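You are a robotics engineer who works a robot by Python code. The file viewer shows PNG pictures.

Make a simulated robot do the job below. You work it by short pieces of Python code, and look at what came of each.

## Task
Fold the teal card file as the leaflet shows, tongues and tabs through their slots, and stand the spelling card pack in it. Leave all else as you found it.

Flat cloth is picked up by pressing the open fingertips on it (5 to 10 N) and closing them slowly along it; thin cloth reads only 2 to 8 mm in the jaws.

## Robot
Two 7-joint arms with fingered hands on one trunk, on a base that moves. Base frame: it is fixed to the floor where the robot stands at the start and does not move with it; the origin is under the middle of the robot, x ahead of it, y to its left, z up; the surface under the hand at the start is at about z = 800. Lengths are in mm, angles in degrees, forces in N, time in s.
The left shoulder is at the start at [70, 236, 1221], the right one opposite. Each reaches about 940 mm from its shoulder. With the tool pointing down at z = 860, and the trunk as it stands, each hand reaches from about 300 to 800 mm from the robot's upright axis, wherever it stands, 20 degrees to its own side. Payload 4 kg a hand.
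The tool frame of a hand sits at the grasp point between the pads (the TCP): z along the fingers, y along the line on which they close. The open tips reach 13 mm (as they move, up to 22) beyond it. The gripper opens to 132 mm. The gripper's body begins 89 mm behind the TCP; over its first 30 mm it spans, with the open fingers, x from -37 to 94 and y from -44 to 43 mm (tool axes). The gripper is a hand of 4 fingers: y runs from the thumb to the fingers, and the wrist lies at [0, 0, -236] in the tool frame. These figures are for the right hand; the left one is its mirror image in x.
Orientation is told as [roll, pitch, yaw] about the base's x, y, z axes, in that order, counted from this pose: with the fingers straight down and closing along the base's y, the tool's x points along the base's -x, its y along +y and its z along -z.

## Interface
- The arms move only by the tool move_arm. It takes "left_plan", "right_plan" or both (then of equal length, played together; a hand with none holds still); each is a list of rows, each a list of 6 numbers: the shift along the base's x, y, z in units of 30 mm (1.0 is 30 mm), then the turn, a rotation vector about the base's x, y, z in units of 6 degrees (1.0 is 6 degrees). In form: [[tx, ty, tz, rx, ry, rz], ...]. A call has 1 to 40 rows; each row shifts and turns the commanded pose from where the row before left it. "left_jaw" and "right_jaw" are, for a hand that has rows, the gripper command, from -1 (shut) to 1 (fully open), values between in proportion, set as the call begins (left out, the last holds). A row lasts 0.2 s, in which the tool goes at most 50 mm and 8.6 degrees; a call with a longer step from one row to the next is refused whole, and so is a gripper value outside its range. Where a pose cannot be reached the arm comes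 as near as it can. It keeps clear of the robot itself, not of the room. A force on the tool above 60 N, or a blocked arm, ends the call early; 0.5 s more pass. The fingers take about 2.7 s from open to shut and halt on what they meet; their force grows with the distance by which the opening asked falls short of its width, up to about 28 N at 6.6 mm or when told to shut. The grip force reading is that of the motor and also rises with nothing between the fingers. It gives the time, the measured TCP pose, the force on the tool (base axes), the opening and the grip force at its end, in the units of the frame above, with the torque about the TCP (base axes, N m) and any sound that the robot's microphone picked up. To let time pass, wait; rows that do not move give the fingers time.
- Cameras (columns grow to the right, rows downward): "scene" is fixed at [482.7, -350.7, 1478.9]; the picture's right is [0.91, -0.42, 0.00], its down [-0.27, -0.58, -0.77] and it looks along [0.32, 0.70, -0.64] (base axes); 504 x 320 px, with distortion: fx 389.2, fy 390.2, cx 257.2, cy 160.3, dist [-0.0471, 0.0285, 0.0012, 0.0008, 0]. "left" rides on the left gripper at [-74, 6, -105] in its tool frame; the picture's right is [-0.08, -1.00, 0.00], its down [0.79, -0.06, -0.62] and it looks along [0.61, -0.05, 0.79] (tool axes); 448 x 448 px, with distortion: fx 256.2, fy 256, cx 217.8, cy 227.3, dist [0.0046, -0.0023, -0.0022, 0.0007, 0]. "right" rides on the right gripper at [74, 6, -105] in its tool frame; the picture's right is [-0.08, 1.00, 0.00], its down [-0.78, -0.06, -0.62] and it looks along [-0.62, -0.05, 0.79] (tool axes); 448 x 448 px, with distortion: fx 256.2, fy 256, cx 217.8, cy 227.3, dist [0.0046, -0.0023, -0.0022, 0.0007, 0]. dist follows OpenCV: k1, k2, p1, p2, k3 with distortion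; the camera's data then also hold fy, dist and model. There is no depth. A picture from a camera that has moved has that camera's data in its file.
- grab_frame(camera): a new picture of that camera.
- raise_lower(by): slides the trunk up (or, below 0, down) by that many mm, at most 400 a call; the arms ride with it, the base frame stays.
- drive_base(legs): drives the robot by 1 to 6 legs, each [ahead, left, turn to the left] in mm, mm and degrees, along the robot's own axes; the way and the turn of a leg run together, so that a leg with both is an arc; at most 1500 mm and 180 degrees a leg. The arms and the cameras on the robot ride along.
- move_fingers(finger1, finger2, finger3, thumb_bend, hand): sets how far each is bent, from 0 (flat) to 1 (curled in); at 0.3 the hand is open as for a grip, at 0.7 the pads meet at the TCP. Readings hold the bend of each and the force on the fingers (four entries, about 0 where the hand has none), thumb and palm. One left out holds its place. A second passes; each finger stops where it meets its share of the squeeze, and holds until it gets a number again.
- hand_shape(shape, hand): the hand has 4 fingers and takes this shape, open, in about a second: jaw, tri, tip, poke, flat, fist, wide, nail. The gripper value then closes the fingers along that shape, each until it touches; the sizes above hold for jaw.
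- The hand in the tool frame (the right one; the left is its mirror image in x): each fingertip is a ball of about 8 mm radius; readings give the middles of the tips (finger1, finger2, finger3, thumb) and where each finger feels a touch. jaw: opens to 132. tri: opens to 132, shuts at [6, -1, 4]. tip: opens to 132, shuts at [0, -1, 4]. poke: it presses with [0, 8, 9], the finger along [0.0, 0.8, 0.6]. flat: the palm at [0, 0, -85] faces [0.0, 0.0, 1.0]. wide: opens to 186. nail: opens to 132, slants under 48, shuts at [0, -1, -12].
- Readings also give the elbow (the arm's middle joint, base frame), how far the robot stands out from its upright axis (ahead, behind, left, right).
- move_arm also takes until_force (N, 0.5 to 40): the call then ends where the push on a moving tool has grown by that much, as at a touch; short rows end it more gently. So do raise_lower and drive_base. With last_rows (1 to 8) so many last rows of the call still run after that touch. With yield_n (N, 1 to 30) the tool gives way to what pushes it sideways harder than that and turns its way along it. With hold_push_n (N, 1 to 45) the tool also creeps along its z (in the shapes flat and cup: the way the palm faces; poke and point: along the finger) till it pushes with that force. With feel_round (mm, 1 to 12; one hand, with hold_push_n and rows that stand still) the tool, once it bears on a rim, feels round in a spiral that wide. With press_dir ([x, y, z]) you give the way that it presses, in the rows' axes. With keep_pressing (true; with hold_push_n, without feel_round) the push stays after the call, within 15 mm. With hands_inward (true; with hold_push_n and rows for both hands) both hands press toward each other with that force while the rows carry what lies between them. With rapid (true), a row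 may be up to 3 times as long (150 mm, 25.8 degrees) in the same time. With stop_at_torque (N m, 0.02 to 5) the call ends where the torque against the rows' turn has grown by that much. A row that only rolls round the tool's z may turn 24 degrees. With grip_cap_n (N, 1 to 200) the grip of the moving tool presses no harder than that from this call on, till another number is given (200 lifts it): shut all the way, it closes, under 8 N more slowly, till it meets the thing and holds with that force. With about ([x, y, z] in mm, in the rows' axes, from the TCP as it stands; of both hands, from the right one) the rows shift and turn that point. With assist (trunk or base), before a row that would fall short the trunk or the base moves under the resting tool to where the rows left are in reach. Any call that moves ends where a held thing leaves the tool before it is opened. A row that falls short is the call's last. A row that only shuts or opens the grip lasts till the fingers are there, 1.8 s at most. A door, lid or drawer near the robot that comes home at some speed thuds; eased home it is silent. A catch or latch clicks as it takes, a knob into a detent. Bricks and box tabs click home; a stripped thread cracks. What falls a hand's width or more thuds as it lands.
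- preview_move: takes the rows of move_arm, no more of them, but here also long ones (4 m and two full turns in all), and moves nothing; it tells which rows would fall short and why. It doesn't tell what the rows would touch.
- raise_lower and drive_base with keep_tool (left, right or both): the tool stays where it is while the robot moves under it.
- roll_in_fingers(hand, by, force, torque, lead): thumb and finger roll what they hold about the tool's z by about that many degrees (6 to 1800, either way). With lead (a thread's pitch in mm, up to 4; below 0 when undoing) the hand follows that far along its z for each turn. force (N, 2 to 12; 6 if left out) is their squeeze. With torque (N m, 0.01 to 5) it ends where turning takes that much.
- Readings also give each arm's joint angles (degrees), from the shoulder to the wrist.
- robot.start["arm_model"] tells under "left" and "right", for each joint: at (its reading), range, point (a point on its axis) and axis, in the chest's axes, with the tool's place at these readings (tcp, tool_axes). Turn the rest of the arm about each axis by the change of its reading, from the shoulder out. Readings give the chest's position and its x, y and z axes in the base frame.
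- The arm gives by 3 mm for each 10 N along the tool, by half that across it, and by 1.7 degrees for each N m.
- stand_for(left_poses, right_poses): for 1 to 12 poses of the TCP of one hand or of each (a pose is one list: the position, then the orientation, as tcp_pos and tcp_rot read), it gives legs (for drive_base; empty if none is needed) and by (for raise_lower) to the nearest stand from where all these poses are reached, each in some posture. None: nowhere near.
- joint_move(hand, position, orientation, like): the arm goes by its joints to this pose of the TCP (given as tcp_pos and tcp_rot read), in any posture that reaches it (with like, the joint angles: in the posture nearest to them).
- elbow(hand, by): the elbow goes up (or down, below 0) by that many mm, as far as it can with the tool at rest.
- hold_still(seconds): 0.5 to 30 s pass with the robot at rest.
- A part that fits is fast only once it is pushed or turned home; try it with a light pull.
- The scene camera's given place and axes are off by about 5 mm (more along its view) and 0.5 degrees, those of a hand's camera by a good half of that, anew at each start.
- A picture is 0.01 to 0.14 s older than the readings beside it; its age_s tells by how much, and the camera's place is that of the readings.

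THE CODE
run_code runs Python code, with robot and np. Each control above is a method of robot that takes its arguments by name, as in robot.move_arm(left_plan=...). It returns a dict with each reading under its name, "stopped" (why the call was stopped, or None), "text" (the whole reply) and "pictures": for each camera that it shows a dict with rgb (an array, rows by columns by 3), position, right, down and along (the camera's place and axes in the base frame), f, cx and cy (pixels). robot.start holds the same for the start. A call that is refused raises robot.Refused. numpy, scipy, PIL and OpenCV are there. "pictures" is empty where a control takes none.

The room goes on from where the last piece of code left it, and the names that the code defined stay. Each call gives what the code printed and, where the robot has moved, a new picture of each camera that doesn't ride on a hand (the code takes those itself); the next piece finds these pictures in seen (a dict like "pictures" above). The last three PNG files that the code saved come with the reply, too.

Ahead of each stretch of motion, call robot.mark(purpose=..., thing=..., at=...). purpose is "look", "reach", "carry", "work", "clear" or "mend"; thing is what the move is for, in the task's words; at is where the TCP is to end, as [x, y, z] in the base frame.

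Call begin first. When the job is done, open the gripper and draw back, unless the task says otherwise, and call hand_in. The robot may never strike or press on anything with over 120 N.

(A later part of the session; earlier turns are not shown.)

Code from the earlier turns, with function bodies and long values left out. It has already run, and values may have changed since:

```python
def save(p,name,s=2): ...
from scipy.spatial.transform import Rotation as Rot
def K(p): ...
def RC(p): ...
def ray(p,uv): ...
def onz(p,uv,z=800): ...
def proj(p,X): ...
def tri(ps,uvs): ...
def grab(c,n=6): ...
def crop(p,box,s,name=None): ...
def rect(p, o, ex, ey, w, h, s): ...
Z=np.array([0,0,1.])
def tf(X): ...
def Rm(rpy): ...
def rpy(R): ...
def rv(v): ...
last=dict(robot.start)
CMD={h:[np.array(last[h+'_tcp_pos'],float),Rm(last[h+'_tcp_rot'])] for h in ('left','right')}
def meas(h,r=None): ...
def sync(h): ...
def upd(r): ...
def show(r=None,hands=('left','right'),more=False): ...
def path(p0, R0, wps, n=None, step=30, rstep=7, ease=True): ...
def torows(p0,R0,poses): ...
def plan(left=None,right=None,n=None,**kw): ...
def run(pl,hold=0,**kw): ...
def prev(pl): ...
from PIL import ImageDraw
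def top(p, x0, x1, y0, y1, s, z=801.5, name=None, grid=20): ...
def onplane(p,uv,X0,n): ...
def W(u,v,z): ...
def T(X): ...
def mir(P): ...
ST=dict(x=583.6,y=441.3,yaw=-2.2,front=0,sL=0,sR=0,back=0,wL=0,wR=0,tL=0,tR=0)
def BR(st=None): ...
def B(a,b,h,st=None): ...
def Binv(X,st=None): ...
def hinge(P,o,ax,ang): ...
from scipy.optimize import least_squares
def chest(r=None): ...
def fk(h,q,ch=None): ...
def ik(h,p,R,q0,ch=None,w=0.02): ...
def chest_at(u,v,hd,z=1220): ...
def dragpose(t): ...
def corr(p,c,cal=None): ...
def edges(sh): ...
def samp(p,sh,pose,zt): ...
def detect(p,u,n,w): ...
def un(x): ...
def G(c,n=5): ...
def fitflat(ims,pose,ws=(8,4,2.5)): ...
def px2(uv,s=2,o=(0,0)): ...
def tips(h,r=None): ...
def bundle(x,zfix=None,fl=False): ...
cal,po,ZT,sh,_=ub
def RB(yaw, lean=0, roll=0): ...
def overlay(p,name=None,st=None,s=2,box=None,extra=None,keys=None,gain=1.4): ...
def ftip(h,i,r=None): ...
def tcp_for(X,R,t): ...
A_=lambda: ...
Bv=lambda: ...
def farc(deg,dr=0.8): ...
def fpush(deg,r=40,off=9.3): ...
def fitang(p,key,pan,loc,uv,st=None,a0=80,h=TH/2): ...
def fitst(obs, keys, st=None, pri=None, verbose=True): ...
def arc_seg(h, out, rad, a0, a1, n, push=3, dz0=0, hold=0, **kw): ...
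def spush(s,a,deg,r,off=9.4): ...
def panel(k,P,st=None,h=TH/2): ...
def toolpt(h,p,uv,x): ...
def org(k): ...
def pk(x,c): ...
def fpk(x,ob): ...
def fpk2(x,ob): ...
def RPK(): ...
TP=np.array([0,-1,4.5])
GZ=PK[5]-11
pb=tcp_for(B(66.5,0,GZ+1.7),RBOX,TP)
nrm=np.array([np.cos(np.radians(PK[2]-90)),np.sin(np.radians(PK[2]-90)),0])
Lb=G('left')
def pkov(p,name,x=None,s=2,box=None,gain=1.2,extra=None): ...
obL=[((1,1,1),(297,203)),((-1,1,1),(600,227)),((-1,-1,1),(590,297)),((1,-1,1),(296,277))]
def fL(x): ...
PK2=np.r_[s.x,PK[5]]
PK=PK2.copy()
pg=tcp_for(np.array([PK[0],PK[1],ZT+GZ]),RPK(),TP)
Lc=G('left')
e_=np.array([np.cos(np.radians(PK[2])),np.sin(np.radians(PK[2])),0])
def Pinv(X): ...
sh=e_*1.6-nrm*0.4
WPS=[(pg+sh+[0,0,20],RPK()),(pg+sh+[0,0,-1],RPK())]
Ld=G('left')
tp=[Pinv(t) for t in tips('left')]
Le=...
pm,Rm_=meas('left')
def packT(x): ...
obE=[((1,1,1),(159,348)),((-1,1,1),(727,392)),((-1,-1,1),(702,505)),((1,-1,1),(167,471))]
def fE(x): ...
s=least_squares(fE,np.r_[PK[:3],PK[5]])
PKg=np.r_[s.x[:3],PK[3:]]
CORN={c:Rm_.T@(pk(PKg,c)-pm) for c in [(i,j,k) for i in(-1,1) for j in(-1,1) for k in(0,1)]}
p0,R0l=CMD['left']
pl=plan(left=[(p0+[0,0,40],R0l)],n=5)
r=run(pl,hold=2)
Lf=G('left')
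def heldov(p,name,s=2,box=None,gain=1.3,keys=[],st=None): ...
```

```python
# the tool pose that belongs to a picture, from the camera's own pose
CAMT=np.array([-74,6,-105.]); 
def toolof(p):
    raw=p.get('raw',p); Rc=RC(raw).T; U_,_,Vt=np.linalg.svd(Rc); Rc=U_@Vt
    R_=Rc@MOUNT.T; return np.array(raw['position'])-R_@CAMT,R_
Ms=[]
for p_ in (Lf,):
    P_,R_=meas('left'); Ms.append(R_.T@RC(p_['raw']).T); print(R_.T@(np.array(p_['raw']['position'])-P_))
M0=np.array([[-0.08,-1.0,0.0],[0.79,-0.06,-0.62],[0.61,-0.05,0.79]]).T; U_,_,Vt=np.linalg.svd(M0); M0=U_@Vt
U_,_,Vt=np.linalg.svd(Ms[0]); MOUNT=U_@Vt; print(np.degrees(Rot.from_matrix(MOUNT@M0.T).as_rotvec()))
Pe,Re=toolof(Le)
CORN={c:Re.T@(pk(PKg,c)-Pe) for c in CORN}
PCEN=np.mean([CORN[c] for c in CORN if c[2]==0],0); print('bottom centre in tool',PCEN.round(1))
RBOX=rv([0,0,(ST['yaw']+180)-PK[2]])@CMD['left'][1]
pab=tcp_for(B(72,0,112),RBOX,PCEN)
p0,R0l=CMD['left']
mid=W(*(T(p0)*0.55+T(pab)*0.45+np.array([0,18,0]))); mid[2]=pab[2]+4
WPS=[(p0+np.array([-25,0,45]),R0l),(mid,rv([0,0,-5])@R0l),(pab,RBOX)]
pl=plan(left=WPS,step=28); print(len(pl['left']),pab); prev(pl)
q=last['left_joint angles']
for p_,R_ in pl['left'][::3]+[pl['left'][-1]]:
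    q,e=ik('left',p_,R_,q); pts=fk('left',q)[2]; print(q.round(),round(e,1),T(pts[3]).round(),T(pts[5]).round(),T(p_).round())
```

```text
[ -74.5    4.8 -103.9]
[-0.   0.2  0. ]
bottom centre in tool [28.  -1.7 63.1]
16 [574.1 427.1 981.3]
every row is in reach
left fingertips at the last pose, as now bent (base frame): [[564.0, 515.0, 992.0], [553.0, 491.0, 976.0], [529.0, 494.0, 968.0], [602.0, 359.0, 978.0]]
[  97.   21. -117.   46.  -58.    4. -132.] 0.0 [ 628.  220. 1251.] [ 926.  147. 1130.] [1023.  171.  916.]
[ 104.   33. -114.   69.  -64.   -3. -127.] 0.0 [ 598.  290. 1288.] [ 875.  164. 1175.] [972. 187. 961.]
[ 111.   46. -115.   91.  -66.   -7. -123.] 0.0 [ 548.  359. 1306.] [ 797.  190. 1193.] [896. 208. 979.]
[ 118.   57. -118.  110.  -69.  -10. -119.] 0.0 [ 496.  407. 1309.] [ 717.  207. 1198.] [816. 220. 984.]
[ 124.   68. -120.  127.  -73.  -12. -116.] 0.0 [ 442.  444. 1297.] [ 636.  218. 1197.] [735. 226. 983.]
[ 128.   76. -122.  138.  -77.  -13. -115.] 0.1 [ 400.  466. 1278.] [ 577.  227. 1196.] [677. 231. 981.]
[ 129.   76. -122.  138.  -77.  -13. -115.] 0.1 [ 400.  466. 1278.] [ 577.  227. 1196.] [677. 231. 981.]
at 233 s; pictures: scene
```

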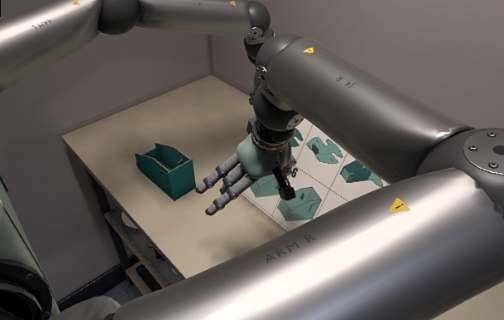

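```python
r=run(pl,hold=2); show(r,more=True); print(r['left_mean force'],r['left_touch'])
Lg=G('left'); Rg=G('right')
ST['sL']=ST['sR']=90
def heldov(p,name,pl,s=2,box=None,gain=1.3,keys=[],st=None):
    P_,R_=toolof(pl); box=box or (0,0,p['rgb'].shape[1],p['rgb'].shape[0])
    im=overlay(p,None,st=st,s=s,box=box,keys=keys,gain=gain); d=ImageDraw.Draw(im)
    for c1 in CORN:
        for c2 in CORN:
            if c1<c2 and sum(a!=b for a,b in zip(c1,c2))==1:
                Y=np.linspace(CORN[c1],CORN[c2],10)@R_.T+P_; d.line([tuple(u) for u in (proj(p,Y)+.5-np.array(box[:2]))*s-.5],fill=(0,0,255),width=1)
    im.save(name)
heldov(Lg,'l.png',Lg,keys=None,gain=1.6); heldov(Rg,'r.png',Lg,keys=None,s=6,box=(220,180,370,370),gain=1.6)
P_,R_=toolof(Lg); print({c:Binv(R_@CORN[c]+P_).round(1).tolist() for c in CORN})
print([Binv(t).round(1) for t in tips('left')])
```

```text
t 237.7 stopped: None
left [573.6 428.4 979.8] [  0.  -24.9  20.6] F [-0.3 -1.5 -2.2] w 126.4 ff [0.1, 13.9, 0.0, 0.0, 13.8, 0.1] elbow [ 238.3  567.8 1282. ] v468 err [-0.5  1.3 -1.5]
   tips [[-23.1, 87.2, 0.3], [-0.4, 67.8, 6.0], [23.8, 77.9, 4.3], [0.8, -72.7, 3.8]] bend [0.16, 0.34, 0.27, 0.31] q [130.1, 75.6, -123.0, 138.9, -77.0, -12.3, -114.1]
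right [701.7 140.5 976.5] [ -0.6 -19.8  93.6] F [ 0.3 -0.4 -0.3] w 100.7 ff [0.0, 0.1, 0.0, 0.0, 0.0, 0.0] elbow [ 696.  -253.8 1299.2] v-454 err [1.1 0.2 0.3]
   tips [[22.6, 103.5, -12.0], [0.2, 58.7, 5.6], [-22.6, 102.0, -12.5], [-0.1, -60.6, 4.4]] bend [0.01, 0.39, 0.01, 0.39] q [103.8, 23.3, -98.0, 106.7, -64.0, 8.5, 8.3]
  | left joints allow a turn about the tool's z of: [50.0, -280.0]
[-0.04, 0.26, -1.88] [None, [0.2, 62.1, -0.5], None, [0.0, -65.3, -7.0]]
{(-1, -1, 0): [133.5, -15.6, 112.0], (-1, -1, 1): [133.3, -15.2, 187.6], (-1, 1, 0): [133.8, 12.8, 111.9], (-1, 1, 1): [133.5, 13.2, 187.4], (1, -1, 0): [7.6, -14.5, 111.6], (1, -1, 1): [7.3, -14.1, 187.1], (1, 1, 0): [7.8, 13.9, 111.4], (1, 1, 1): [7.5, 14.3, 187.0]}
[array([-18.3,  19.6, 189. ]), array([  1.1,   1.5, 174.2]), array([ -8.9, -21.2, 165.6]), array([141.6,  -0.2, 175.7])]
at 238 s; pictures: scene, l.png, r.png
```

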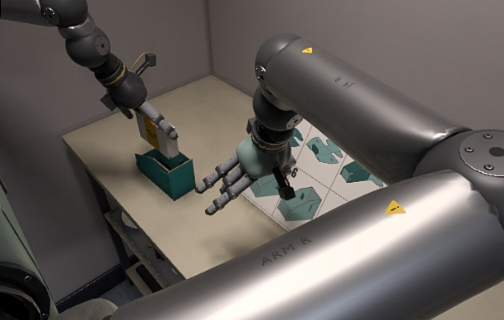

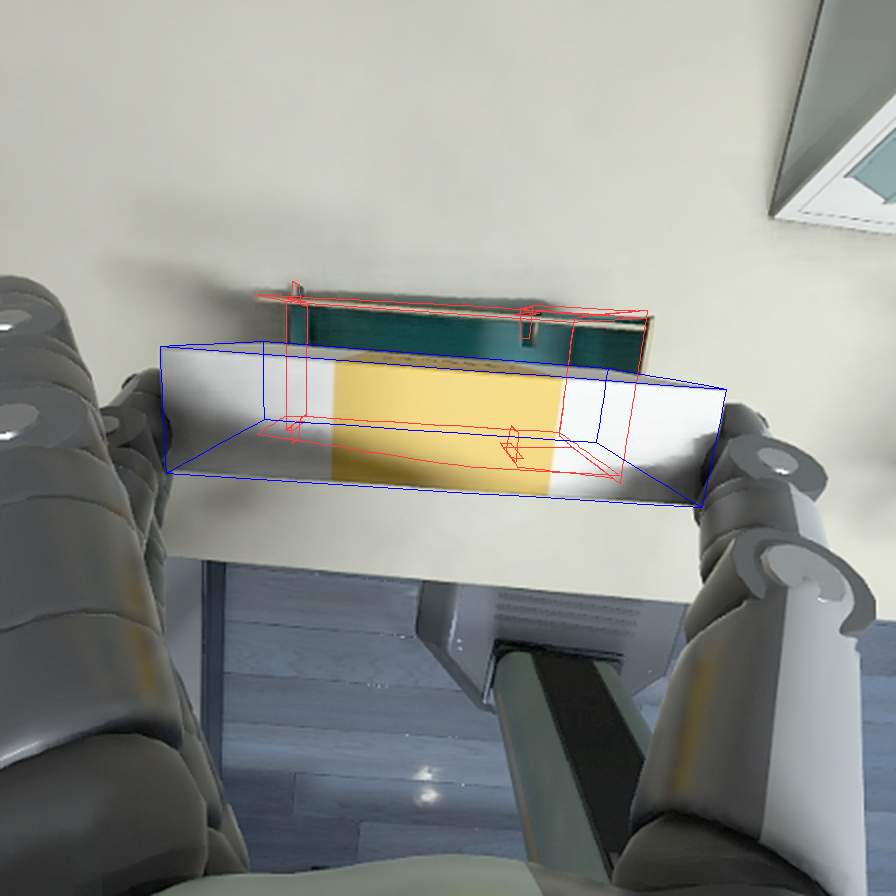

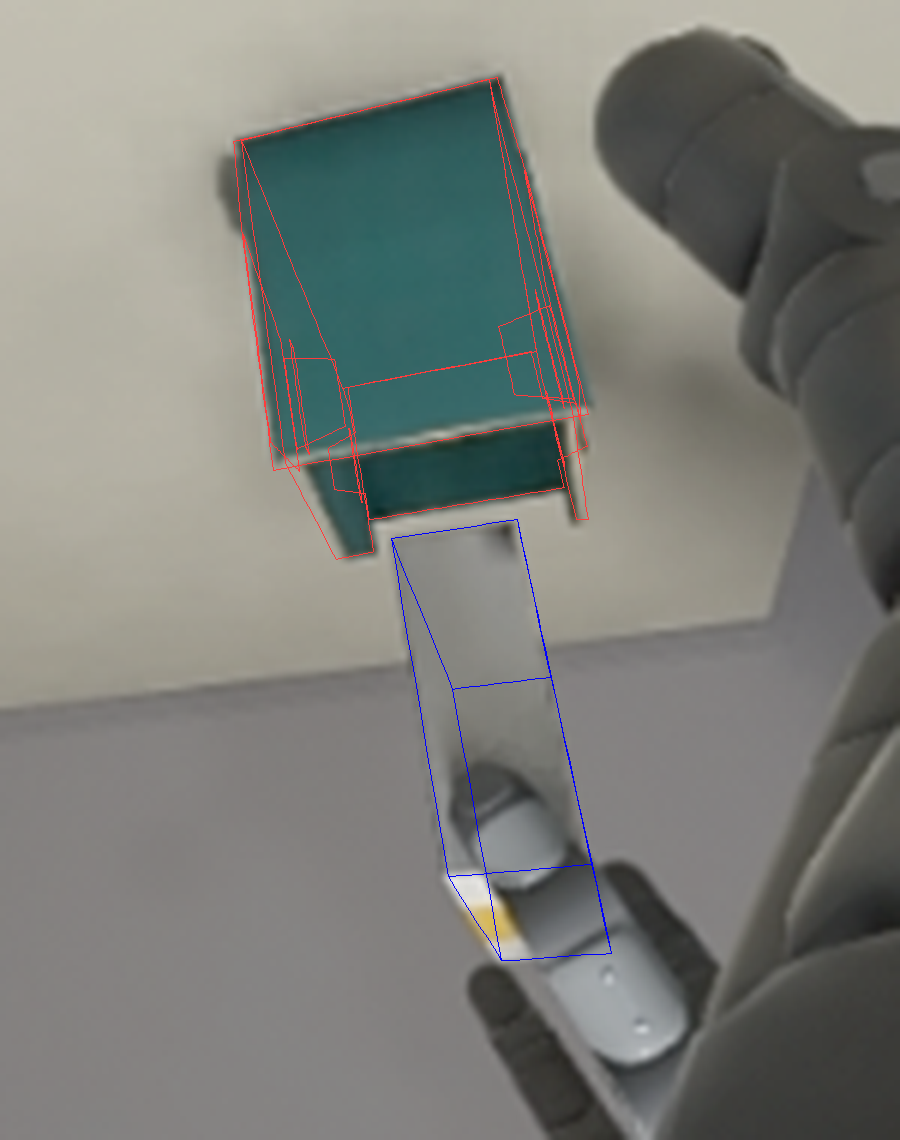

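```python
p0,R0l=CMD['left']; cur=Binv(R_@PCEN+P_); print(cur)
def dB(a,b,z): return B(a,b,z)-B(0,0,0)
tgt=p0+dB(69.3-cur[0],0.3-cur[1],30-cur[2])
pl=plan(left=[(p0+dB(69.3-cur[0],0.3-cur[1],-15),R0l),(tgt,R0l)],step=11)
r=run(pl,until_force=3); show(r,hands=('left',),more=True); print(r['left_touch'])
Lh=G('left'); Rh=G('right')
heldov(Lh,'l.png',Lh,keys=None,gain=1.6); heldov(Rh,'r.png',Lh,keys=[],s=6,box=(220,180,370,370),gain=1.6)
overlay(Lh,'l0.png',s=4,box=(50,110,440,280),keys=[],gain=1.8)
P_,R_=toolof(Lh); print({c:Binv(R_@CORN[c]+P_).round(1).tolist() for c in CORN})
print([Binv(t).round(1) for t in tips('left')])
```

```text
[ 70.7  -0.9 111.7]
t 241.4 stopped: None
left [575.7 426.7 901.2] [  0.  -24.9  20.6] F [ 0.1 -0.9 -2.4] w 126.4 ff [0.0, 14.2, 0.0, 0.1, 14.1, 0.1] elbow [ 248.9  568.9 1249.8] v466 err [ 1.  -2.1  1.6]
   tips [[-23.1, 87.2, 0.3], [0.6, 67.0, 6.3], [23.8, 77.9, 4.3], [0.8, -72.7, 3.8]] bend [0.16, 0.34, 0.27, 0.31] q [114.9, 75.5, -124.4, 135.7, -66.5, -25.3, -119.6]
  | left joints allow a turn about the tool's z of: [50.0, -290.0]
[None, [0.0, 62.7, 1.4], None, [0.2, -65.0, -8.8]]
{(-1, -1, 0): [134.3, -12.4, 30.5], (-1, -1, 1): [134.0, -12.1, 106.0], (-1, 1, 0): [134.5, 16.0, 30.4], (-1, 1, 1): [134.2, 16.3, 105.9], (1, -1, 0): [8.3, -11.4, 30.0], (1, -1, 1): [8.0, -11.1, 105.5], (1, 1, 0): [8.6, 17.0, 29.9], (1, 1, 1): [8.2, 17.3, 105.4]}
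[array([-16. ,  21. , 110.4]), array([ 4.3,  2.1, 94.9]), array([ -6.6, -19.8,  87. ]), array([144. ,   1.2,  97.1])]
at 241 s; pictures: scene, l.png, r.png, l0.png
```

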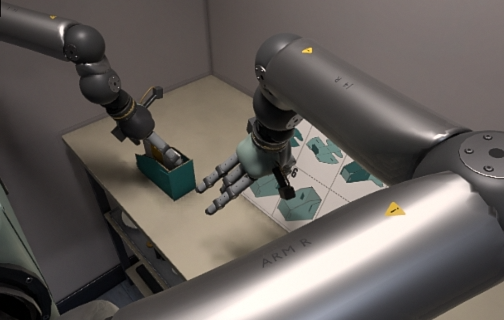

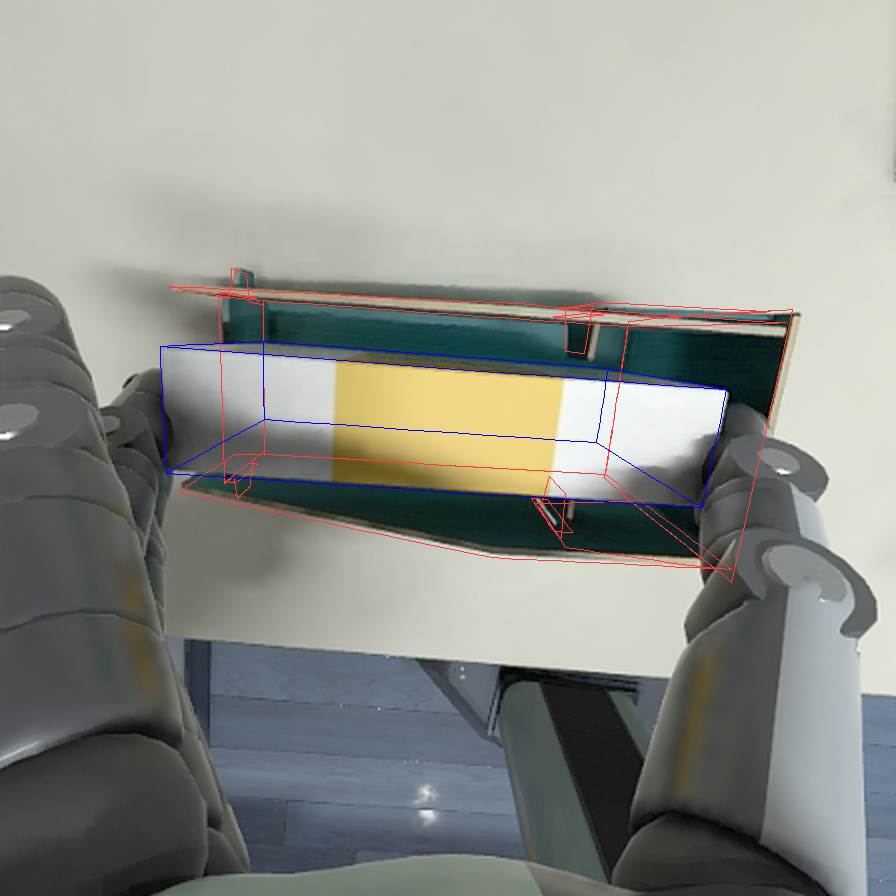

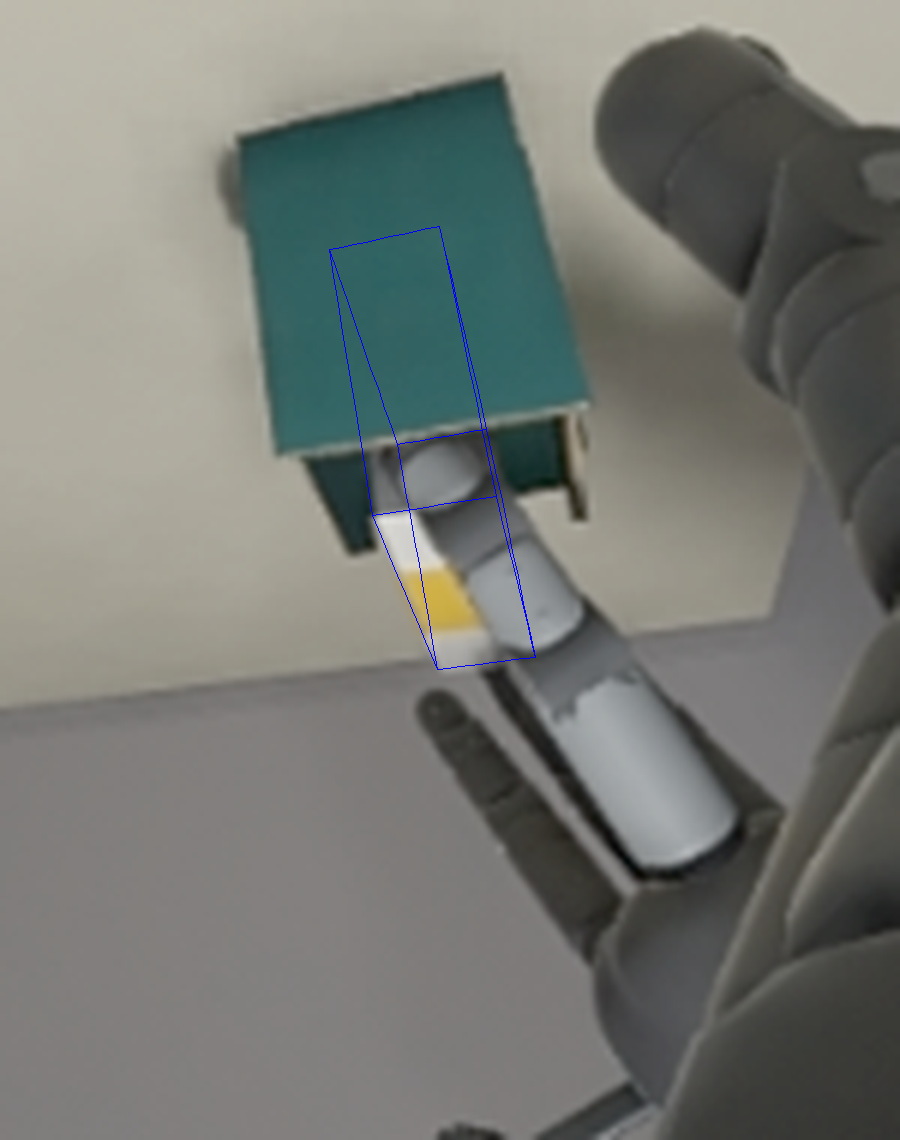

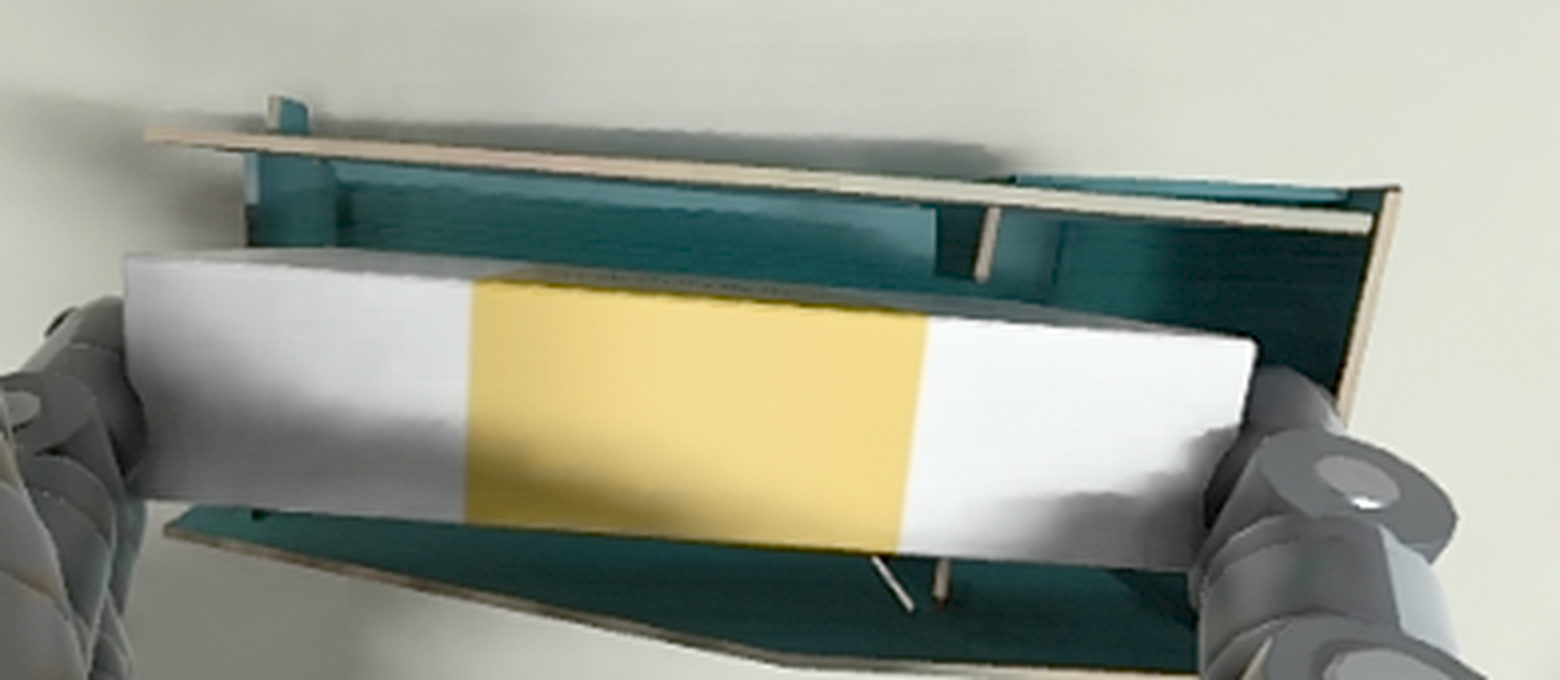

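```python
o=(50,110)
for nm,uv,z in [('front top outer',(245,225),50),('front top inner',(258,225),50),('front inner foot',(335,215),1.7),('back top inner',(1352,320),96.6),('back top outer',(1370,320),96.6),('far side top',(1200,203),95.2),('near side top',(1000,668),95.2),('far tab tip',(982,281),69.5),('back foot',(1056,262),1.7)]:
    print(nm,Binv(onz(Lh,px2(uv,4,o),ZT+z)[0]).round(1))
overlay(Lh,'l0.png',s=12,box=(70,125,170,200),keys=[],gain=2.2); overlay(Lh,'l1.png',s=12,box=(330,145,430,250),keys=[],gain=2.2)
```

```text
front top outer [ 1.3 19.8 50. ]
front top inner [ 3.3 19.9 50. ]
front inner foot [ 1.8 21.8  1.7]
back top inner [151.6  18.7  96.6]
back top outer [153.9  18.9  96.6]
far side top [130.9  31.2  95.2]
near side top [115.4 -29.9  95.2]
far tab tip [114.5  19.6  69.5]
back foot [152.5  22.5   1.7]
at 241 s; pictures: l0.png, l1.png
```

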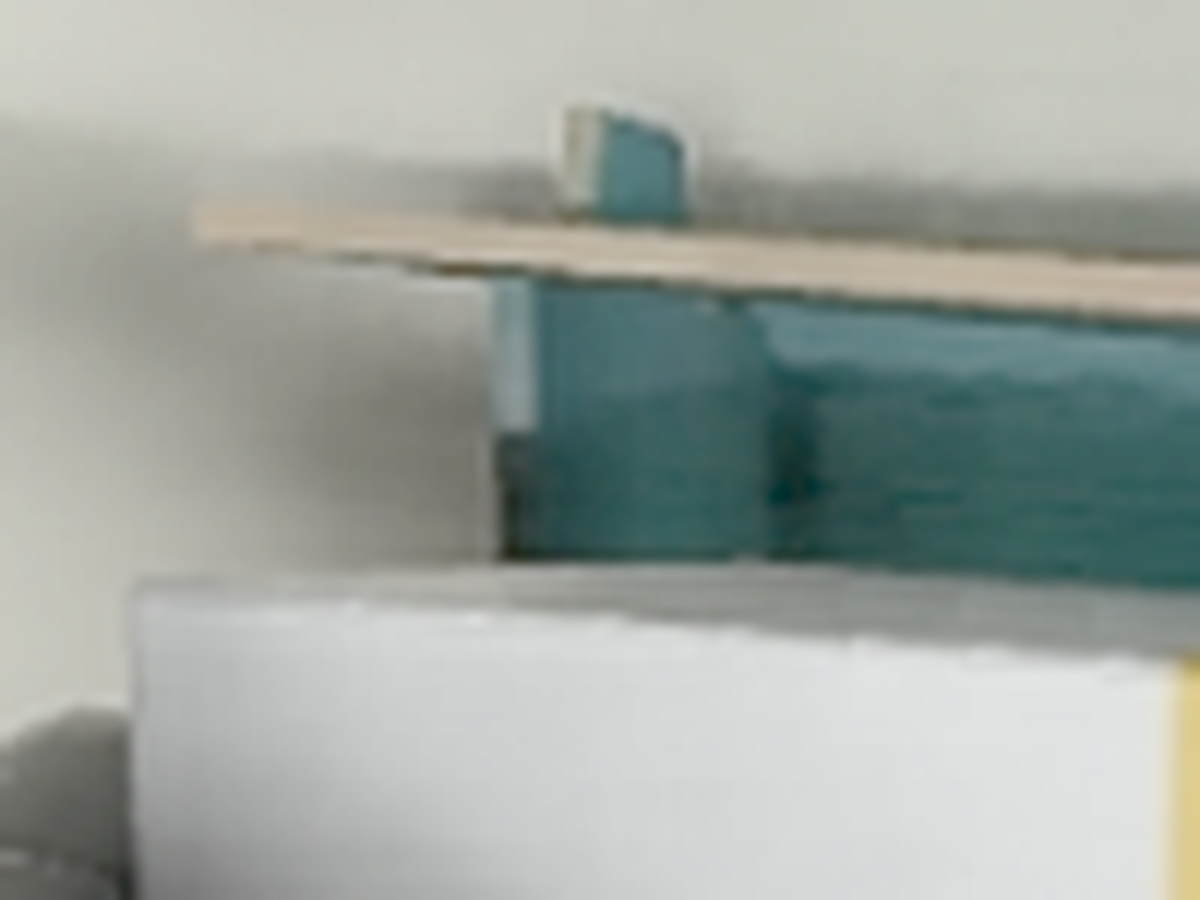

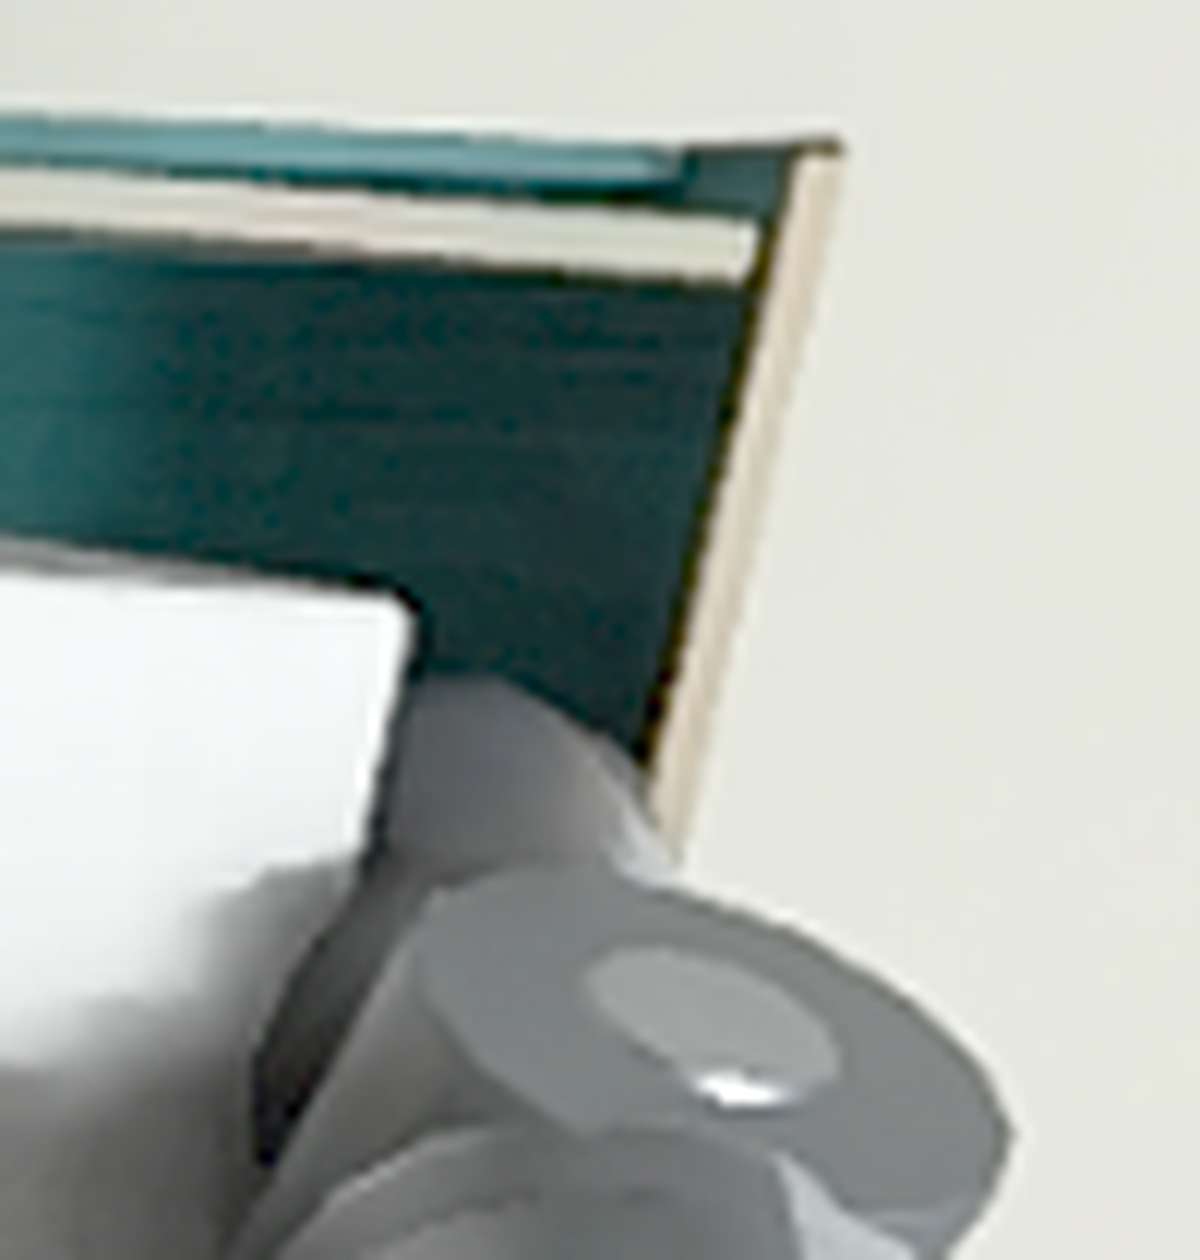

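```python
p0,R0l=CMD['left']
pl=plan(left=[(p0+dB(-3.8,-0.7,-4),R0l),(p0+dB(-3.8,-0.7,-24),R0l)],n=5,ease=False)
last_=pl['left'][-1][0]
pl['left']+= [(last_+[0,0,-2.0*k],R0l) for k in range(1,6)]
r=run(pl,until_force=2.5); show(r,hands=('left',),more=True); print(r['left_touch'])
Li=G('left'); Ri=G('right')
heldov(Li,'l.png',Li,keys=[],gain=1.6); heldov(Ri,'r.png',Li,keys=[],s=6,box=(220,180,370,370),gain=1.6)
P_,R_=toolof(Li); print({c:Binv(R_@CORN[c]+P_).round(1).tolist() for c in CORN})
print([Binv(t).round(1) for t in tips('left')])
```

```text
t 243.8 stopped: stopped in row 10 (left hand): the force on the tool changed by as much as was asked; the commanded pose now lies on the row's line, as far along as the tool got
left [573.7 431.6 871.6] [  0.2 -25.1  20.4] F [ 0.4  0.5 -0.3] w 126.3 ff [0.0, 14.2, 0.0, 0.0, 14.1, 0.1] elbow [ 244.4  574.5 1236.3] v472 err [0. 0. 0.]
   tips [[-23.1, 87.2, 0.3], [0.6, 67.0, 6.3], [23.8, 77.9, 4.3], [0.8, -72.7, 3.8]] bend [0.16, 0.34, 0.27, 0.31] q [107.1, 76.5, -122.2, 133.6, -62.1, -29.3, -124.2]
  | left joints allow a turn about the tool's z of: [40.0, -290.0]
  | stopped in row 10 (left hand): the force on the tool changed by as much as was asked; the commanded pose now lies on the row's line, as far along as the tool got
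[None, [-0.1, 61.5, 0.6], None, [0.4, -65.4, -7.7]]
{(-1, -1, 0): [129.0, -12.6, 3.6], (-1, -1, 1): [128.8, -12.4, 79.2], (-1, 1, 0): [129.2, 15.8, 3.6], (-1, 1, 1): [129.0, 16.0, 79.1], (1, -1, 0): [3.0, -11.5, 3.3], (1, -1, 1): [2.8, -11.4, 78.9], (1, 1, 0): [3.2, 16.9, 3.3], (1, 1, 1): [3.1, 17.0, 78.8]}
[array([-21.2,  21. ,  81.1]), array([-1.1,  2.1, 65.6]), array([-12. , -19.8,  57.6]), array([138.7,   0.9,  67.3])]
at 244 s; pictures: scene, l.png, r.png
```

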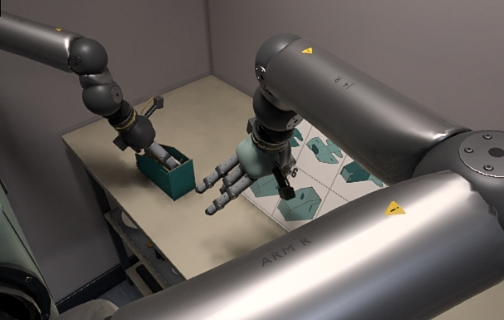

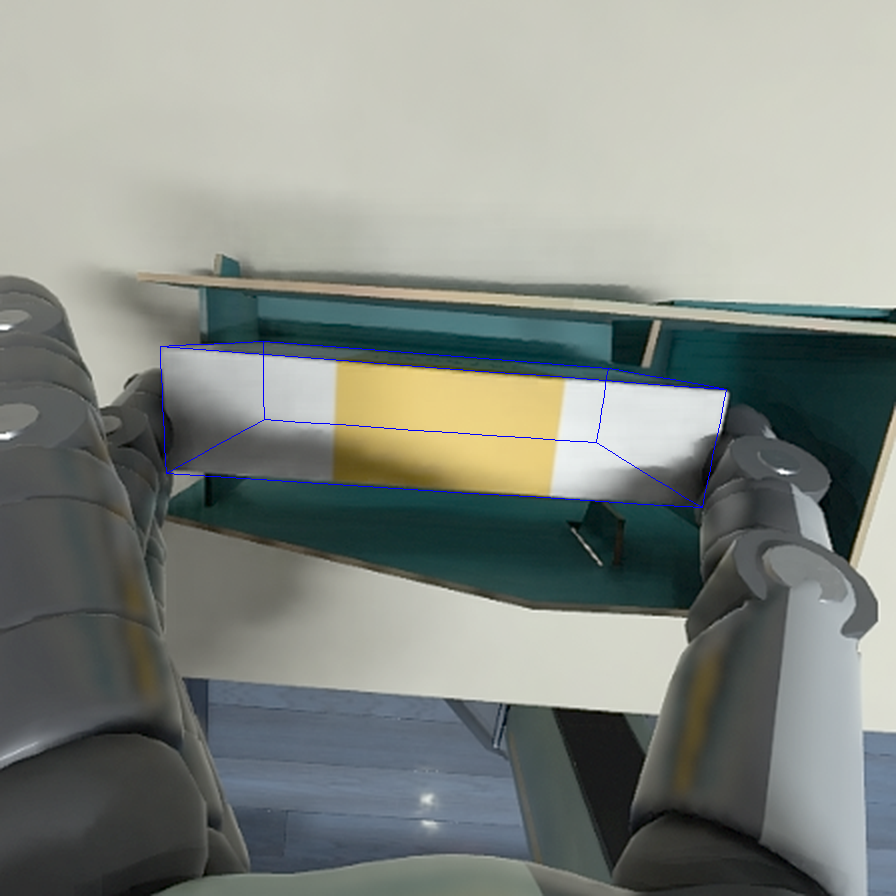

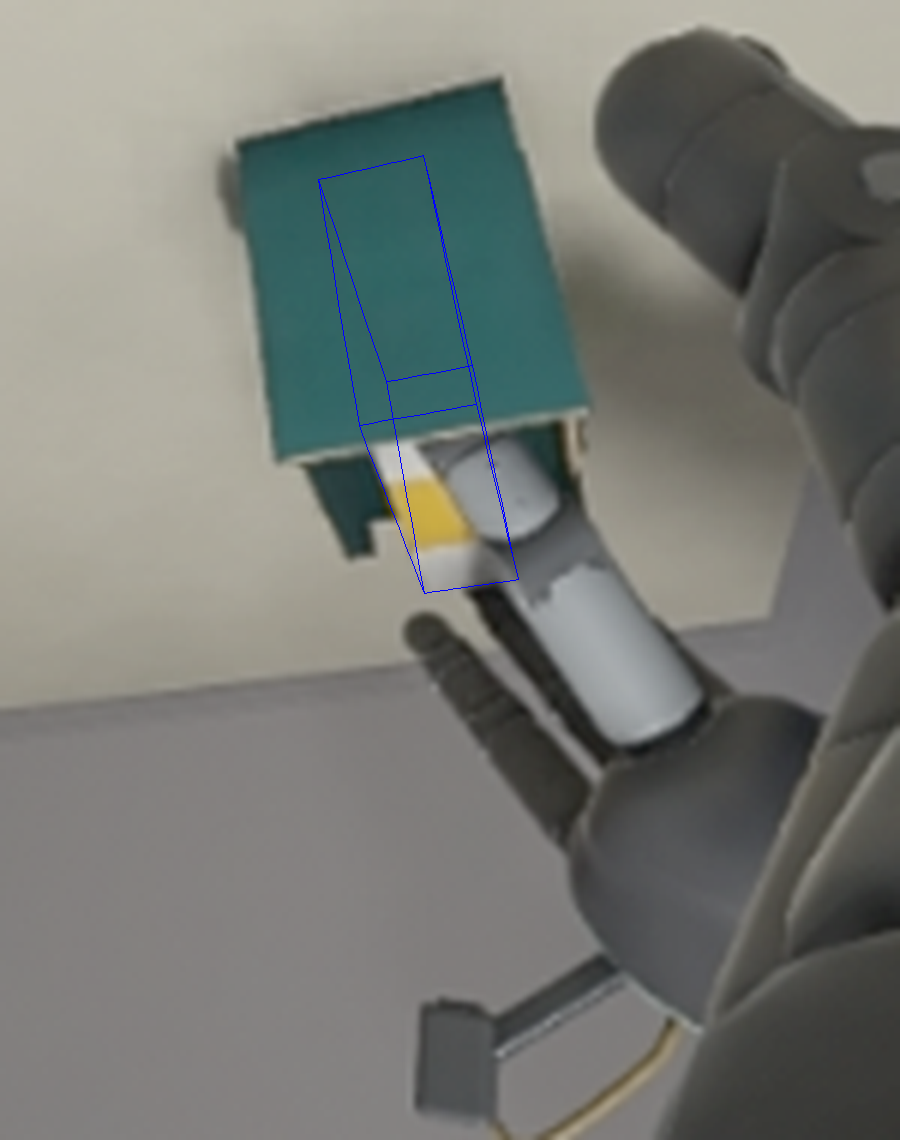

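```python
p0,R0l=CMD['left']
robot.mark(purpose='clear',thing='spelling card pack',at=(p0+dB(-20,-60,170)).tolist())
pl={'left':[(p0.copy(),R0l),(p0.copy(),R0l),(p0+dB(-0.5,0,0),R0l),(p0+dB(-1.0,0,0),R0l)]}
r=run(pl,left_jaw=1.0); show(r,hands=('left',),more=True); print(r['left_touch'])
ff=r['left_finger forces']
if max(ff)<1.5:
    p1=CMD['left'][0]
    pl=plan(left=[(p1+dB(0,0,20),R0l),(p1+dB(0,-6,55),R0l)],n=7)
    r=run(pl,until_force=3); show(r,hands=('left',),more=True)
Lj=G('left'); Rj=G('right')
overlay(Lj,'l.png',s=2,keys=[],gain=1.6); overlay(Rj,'r.png',keys=[],s=6,box=(220,180,370,370),gain=1.6)
```

```text
t 245.8 stopped: None
left [574.1 432.6 872.1] [ -0.1 -25.   20.5] F [-0.3 -1.  -0.5] w 130.0 ff [0.1, 1.4, 0.0, 0.0, 1.8, 0.0] elbow [ 243.2  569.6 1233.7] v468 err [0.7 0.1 0.5]
   tips [[-23.0, 85.6, 0.8], [-0.1, 71.0, 5.8], [23.8, 77.9, 4.3], [-0.2, -74.8, 4.2]] bend [0.17, 0.32, 0.27, 0.26] q [107.1, 77.0, -122.1, 133.7, -62.1, -29.2, -124.5]
  | left joints allow a turn about the tool's z of: [40.0, -290.0]
[None, [0.0, 62.3, -4.7], None, [1.9, -63.9, -6.3]]
at 246 s; pictures: scene, l.png, r.png
```

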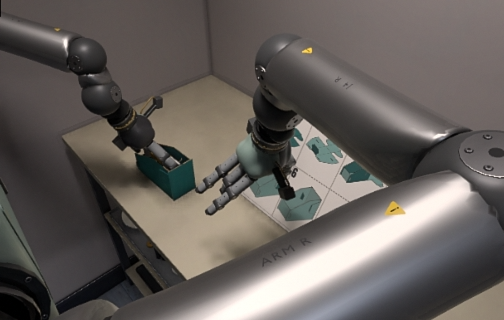

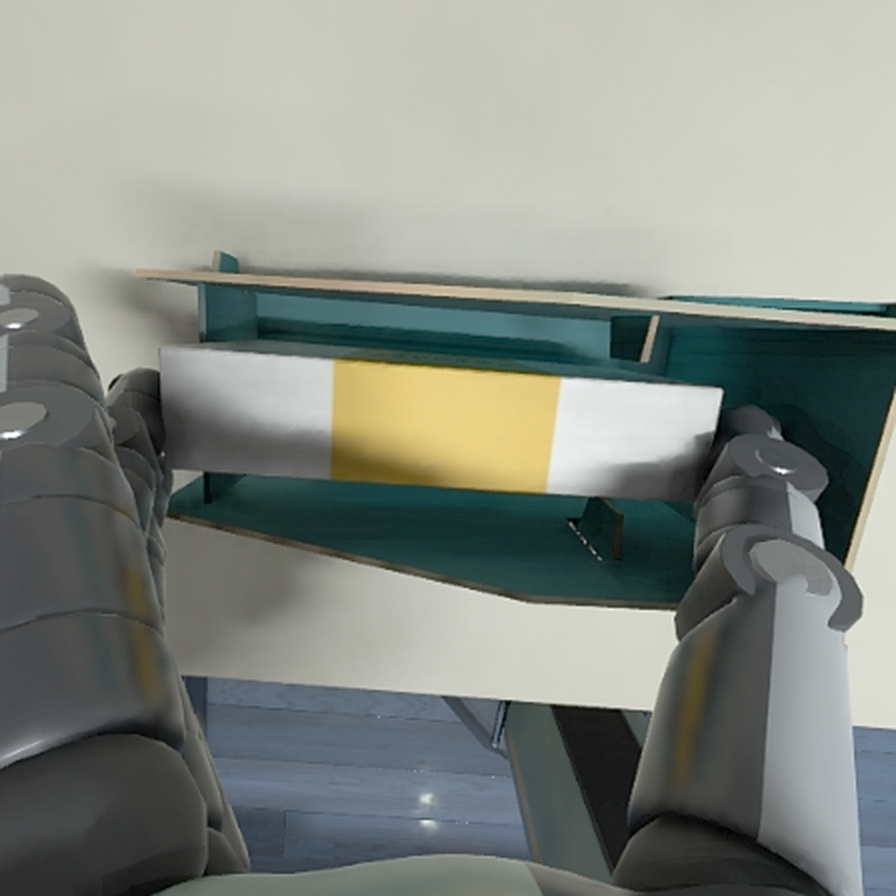

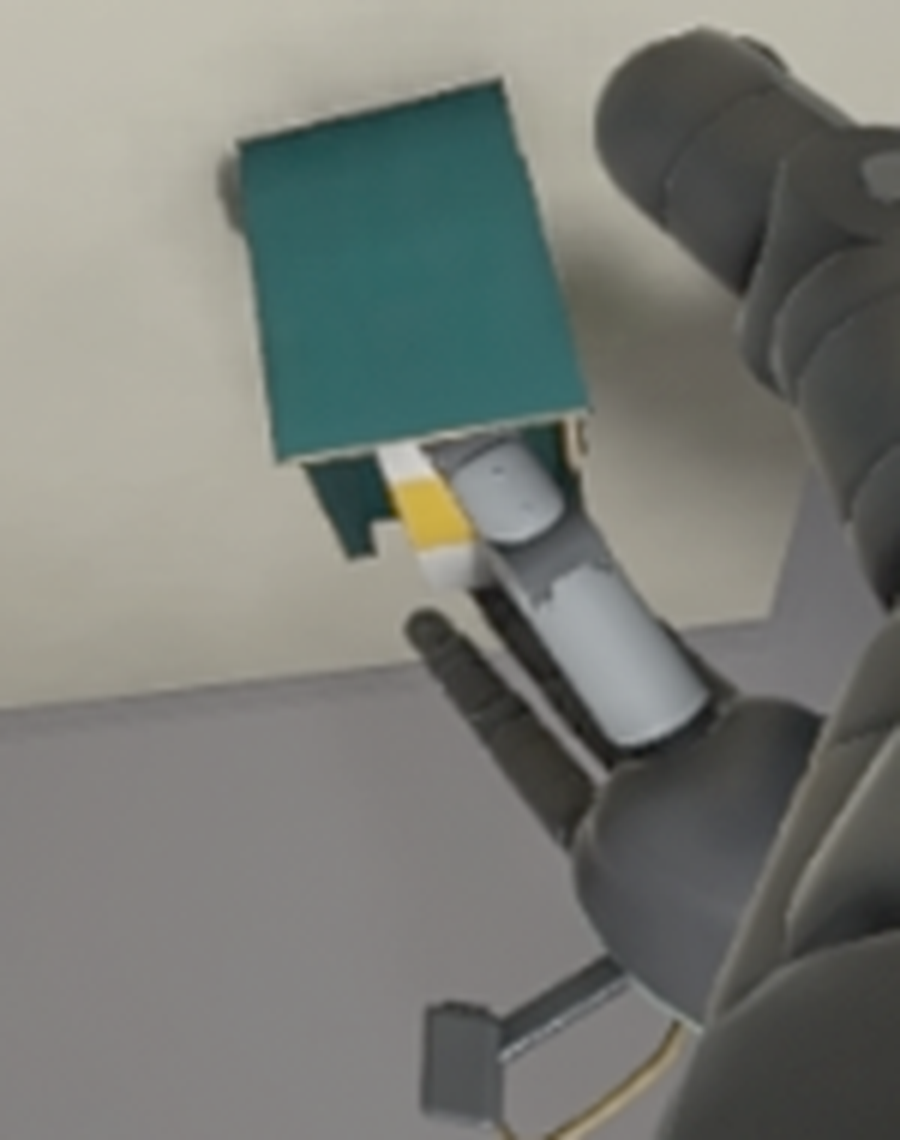

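```python
r=upd(robot.move_fingers(hand='left',finger1=0.1,finger2=0.24,finger3=0.1)); show(r,hands=('left',),more=True); print(r['left_touch'])
ff=r['left_finger forces']
if ff[1]<0.5 and ff[4]<1.6:
    p1,R0l=CMD['left']
    pl=plan(left=[(p1+dB(0.8,0,20),R0l),(p1+dB(0.8,-6,55),R0l)],n=7)
    r=run(pl,until_force=3); show(r,hands=('left',),more=True)
Lj=G('left'); Rj=G('right')
overlay(Lj,'l.png',s=2,keys=[],gain=1.6); overlay(Rj,'r.png',keys=[],s=6,box=(220,180,370,370),gain=1.6)
```

```text
t 247.0 stopped: None
left [574.1 432.6 872.2] [  0.  -25.   20.5] F [0.1 0.7 0.3] w 152.3 ff [0.0, 0.0, 0.0, 0.1, 0.2, 0.0] elbow [ 244.1  571.7 1233.9] v470 err [0.7 0.1 0.6]
   tips [[-22.5, 89.4, -2.9], [0.6, 79.5, 2.6], [23.4, 93.2, -5.1], [-0.2, -74.8, 4.2]] bend [0.13, 0.25, 0.11, 0.22] q [107.1, 76.9, -122.1, 133.7, -62.1, -29.2, -124.5]
Traceback (most recent call last):
  File "code108", line 2, in <module>
    r=upd(robot.move_fingers(hand='left',finger1=0.1,finger2=0.24,finger3=0.1)); show(r,hands=('left',),more=True); print(r['left_touch'])
                                                                                                                          ~^^^^^^^^^^^^^^
KeyError: 'left_touch'
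at 247 s; pictures: scene
```

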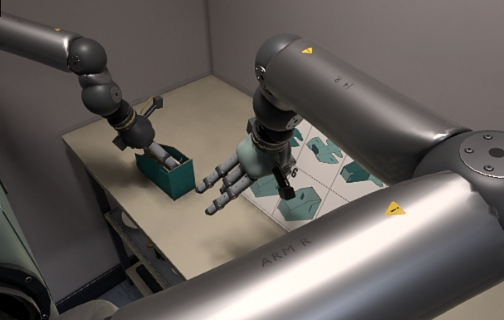

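```python
p1,R0l=CMD['left']
pl=plan(left=[(p1+dB(0.8,0,20),R0l),(p1+dB(0.8,-4,48),R0l)],n=6)
r=run(pl,until_force=3); show(r,hands=('left',))
if not r['stopped']:
    p2=CMD['left'][0]; Rend=RB(90,0,12)
    pl=plan(left=[(p2+dB(0,4,35),R0l),(p2+dB(-15,35,115),Rend)],step=26); prev(pl)
    robot.mark(purpose='clear',thing='spelling card pack',at=pl['left'][-1][0].tolist())
    r=run(pl,hold=1); show(r)
Lj=G('left'); Rj=G('right'); Sj=grab('scene',5)
overlay(Lj,'l.png',s=3,keys=[],gain=1.6,box=(40,100,400,340)); overlay(Rj,'r.png',keys=[],s=6,box=(220,170,370,320),gain=1.6); overlay(Sj,'s.png',keys=[],s=10,box=(115,120,215,215),gain=1.5)
```

```text
t 249.3 stopped: None
left [569.6 429.2 919.5] [  0.  -25.   20.5] F [ 0.5 -0.6  0.4] w 156.2 ff [0.0, 0.0, 0.1, 0.0, 0.0, 0.0] elbow [ 238.9  570.6 1245.1] v470 err [-0.3 -1.2 -0.1]
  | left joints allow a turn about the tool's z of: [50.0, -290.0]
every row is in reach
left fingertips at the last pose, as now bent (base frame): [[584.0, 553.0, 1045.0], [569.0, 532.0, 1031.0], [542.0, 537.0, 1035.0], [624.0, 387.0, 1031.0]]
t 251.3 stopped: None
left [ 595.2  456.3 1036.9] [  0.1 -11.9  20.4] F [ 0.8  0.  -0.4] w 156.1 ff [0.0, 0.0, 0.0, 0.1, 0.0, 0.0] elbow [ 272.1  553.8 1324.2] v444 err [-2.2 -0.4  2.3]
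right [701.3 140.6 976.7] [ -0.5 -19.7  93.6] F [ 0.1 -0.2 -0.7] w 100.7 ff [0.0, 0.1, 0.0, 0.0, 0.0, 0.0] elbow [ 692.2 -251.4 1294.9] v-451 err [0.7 0.3 0.5]
  | left joints allow a turn about the tool's z of: [50.0, -290.0]
at 251 s; pictures: scene, l.png, r.png, s.png
```

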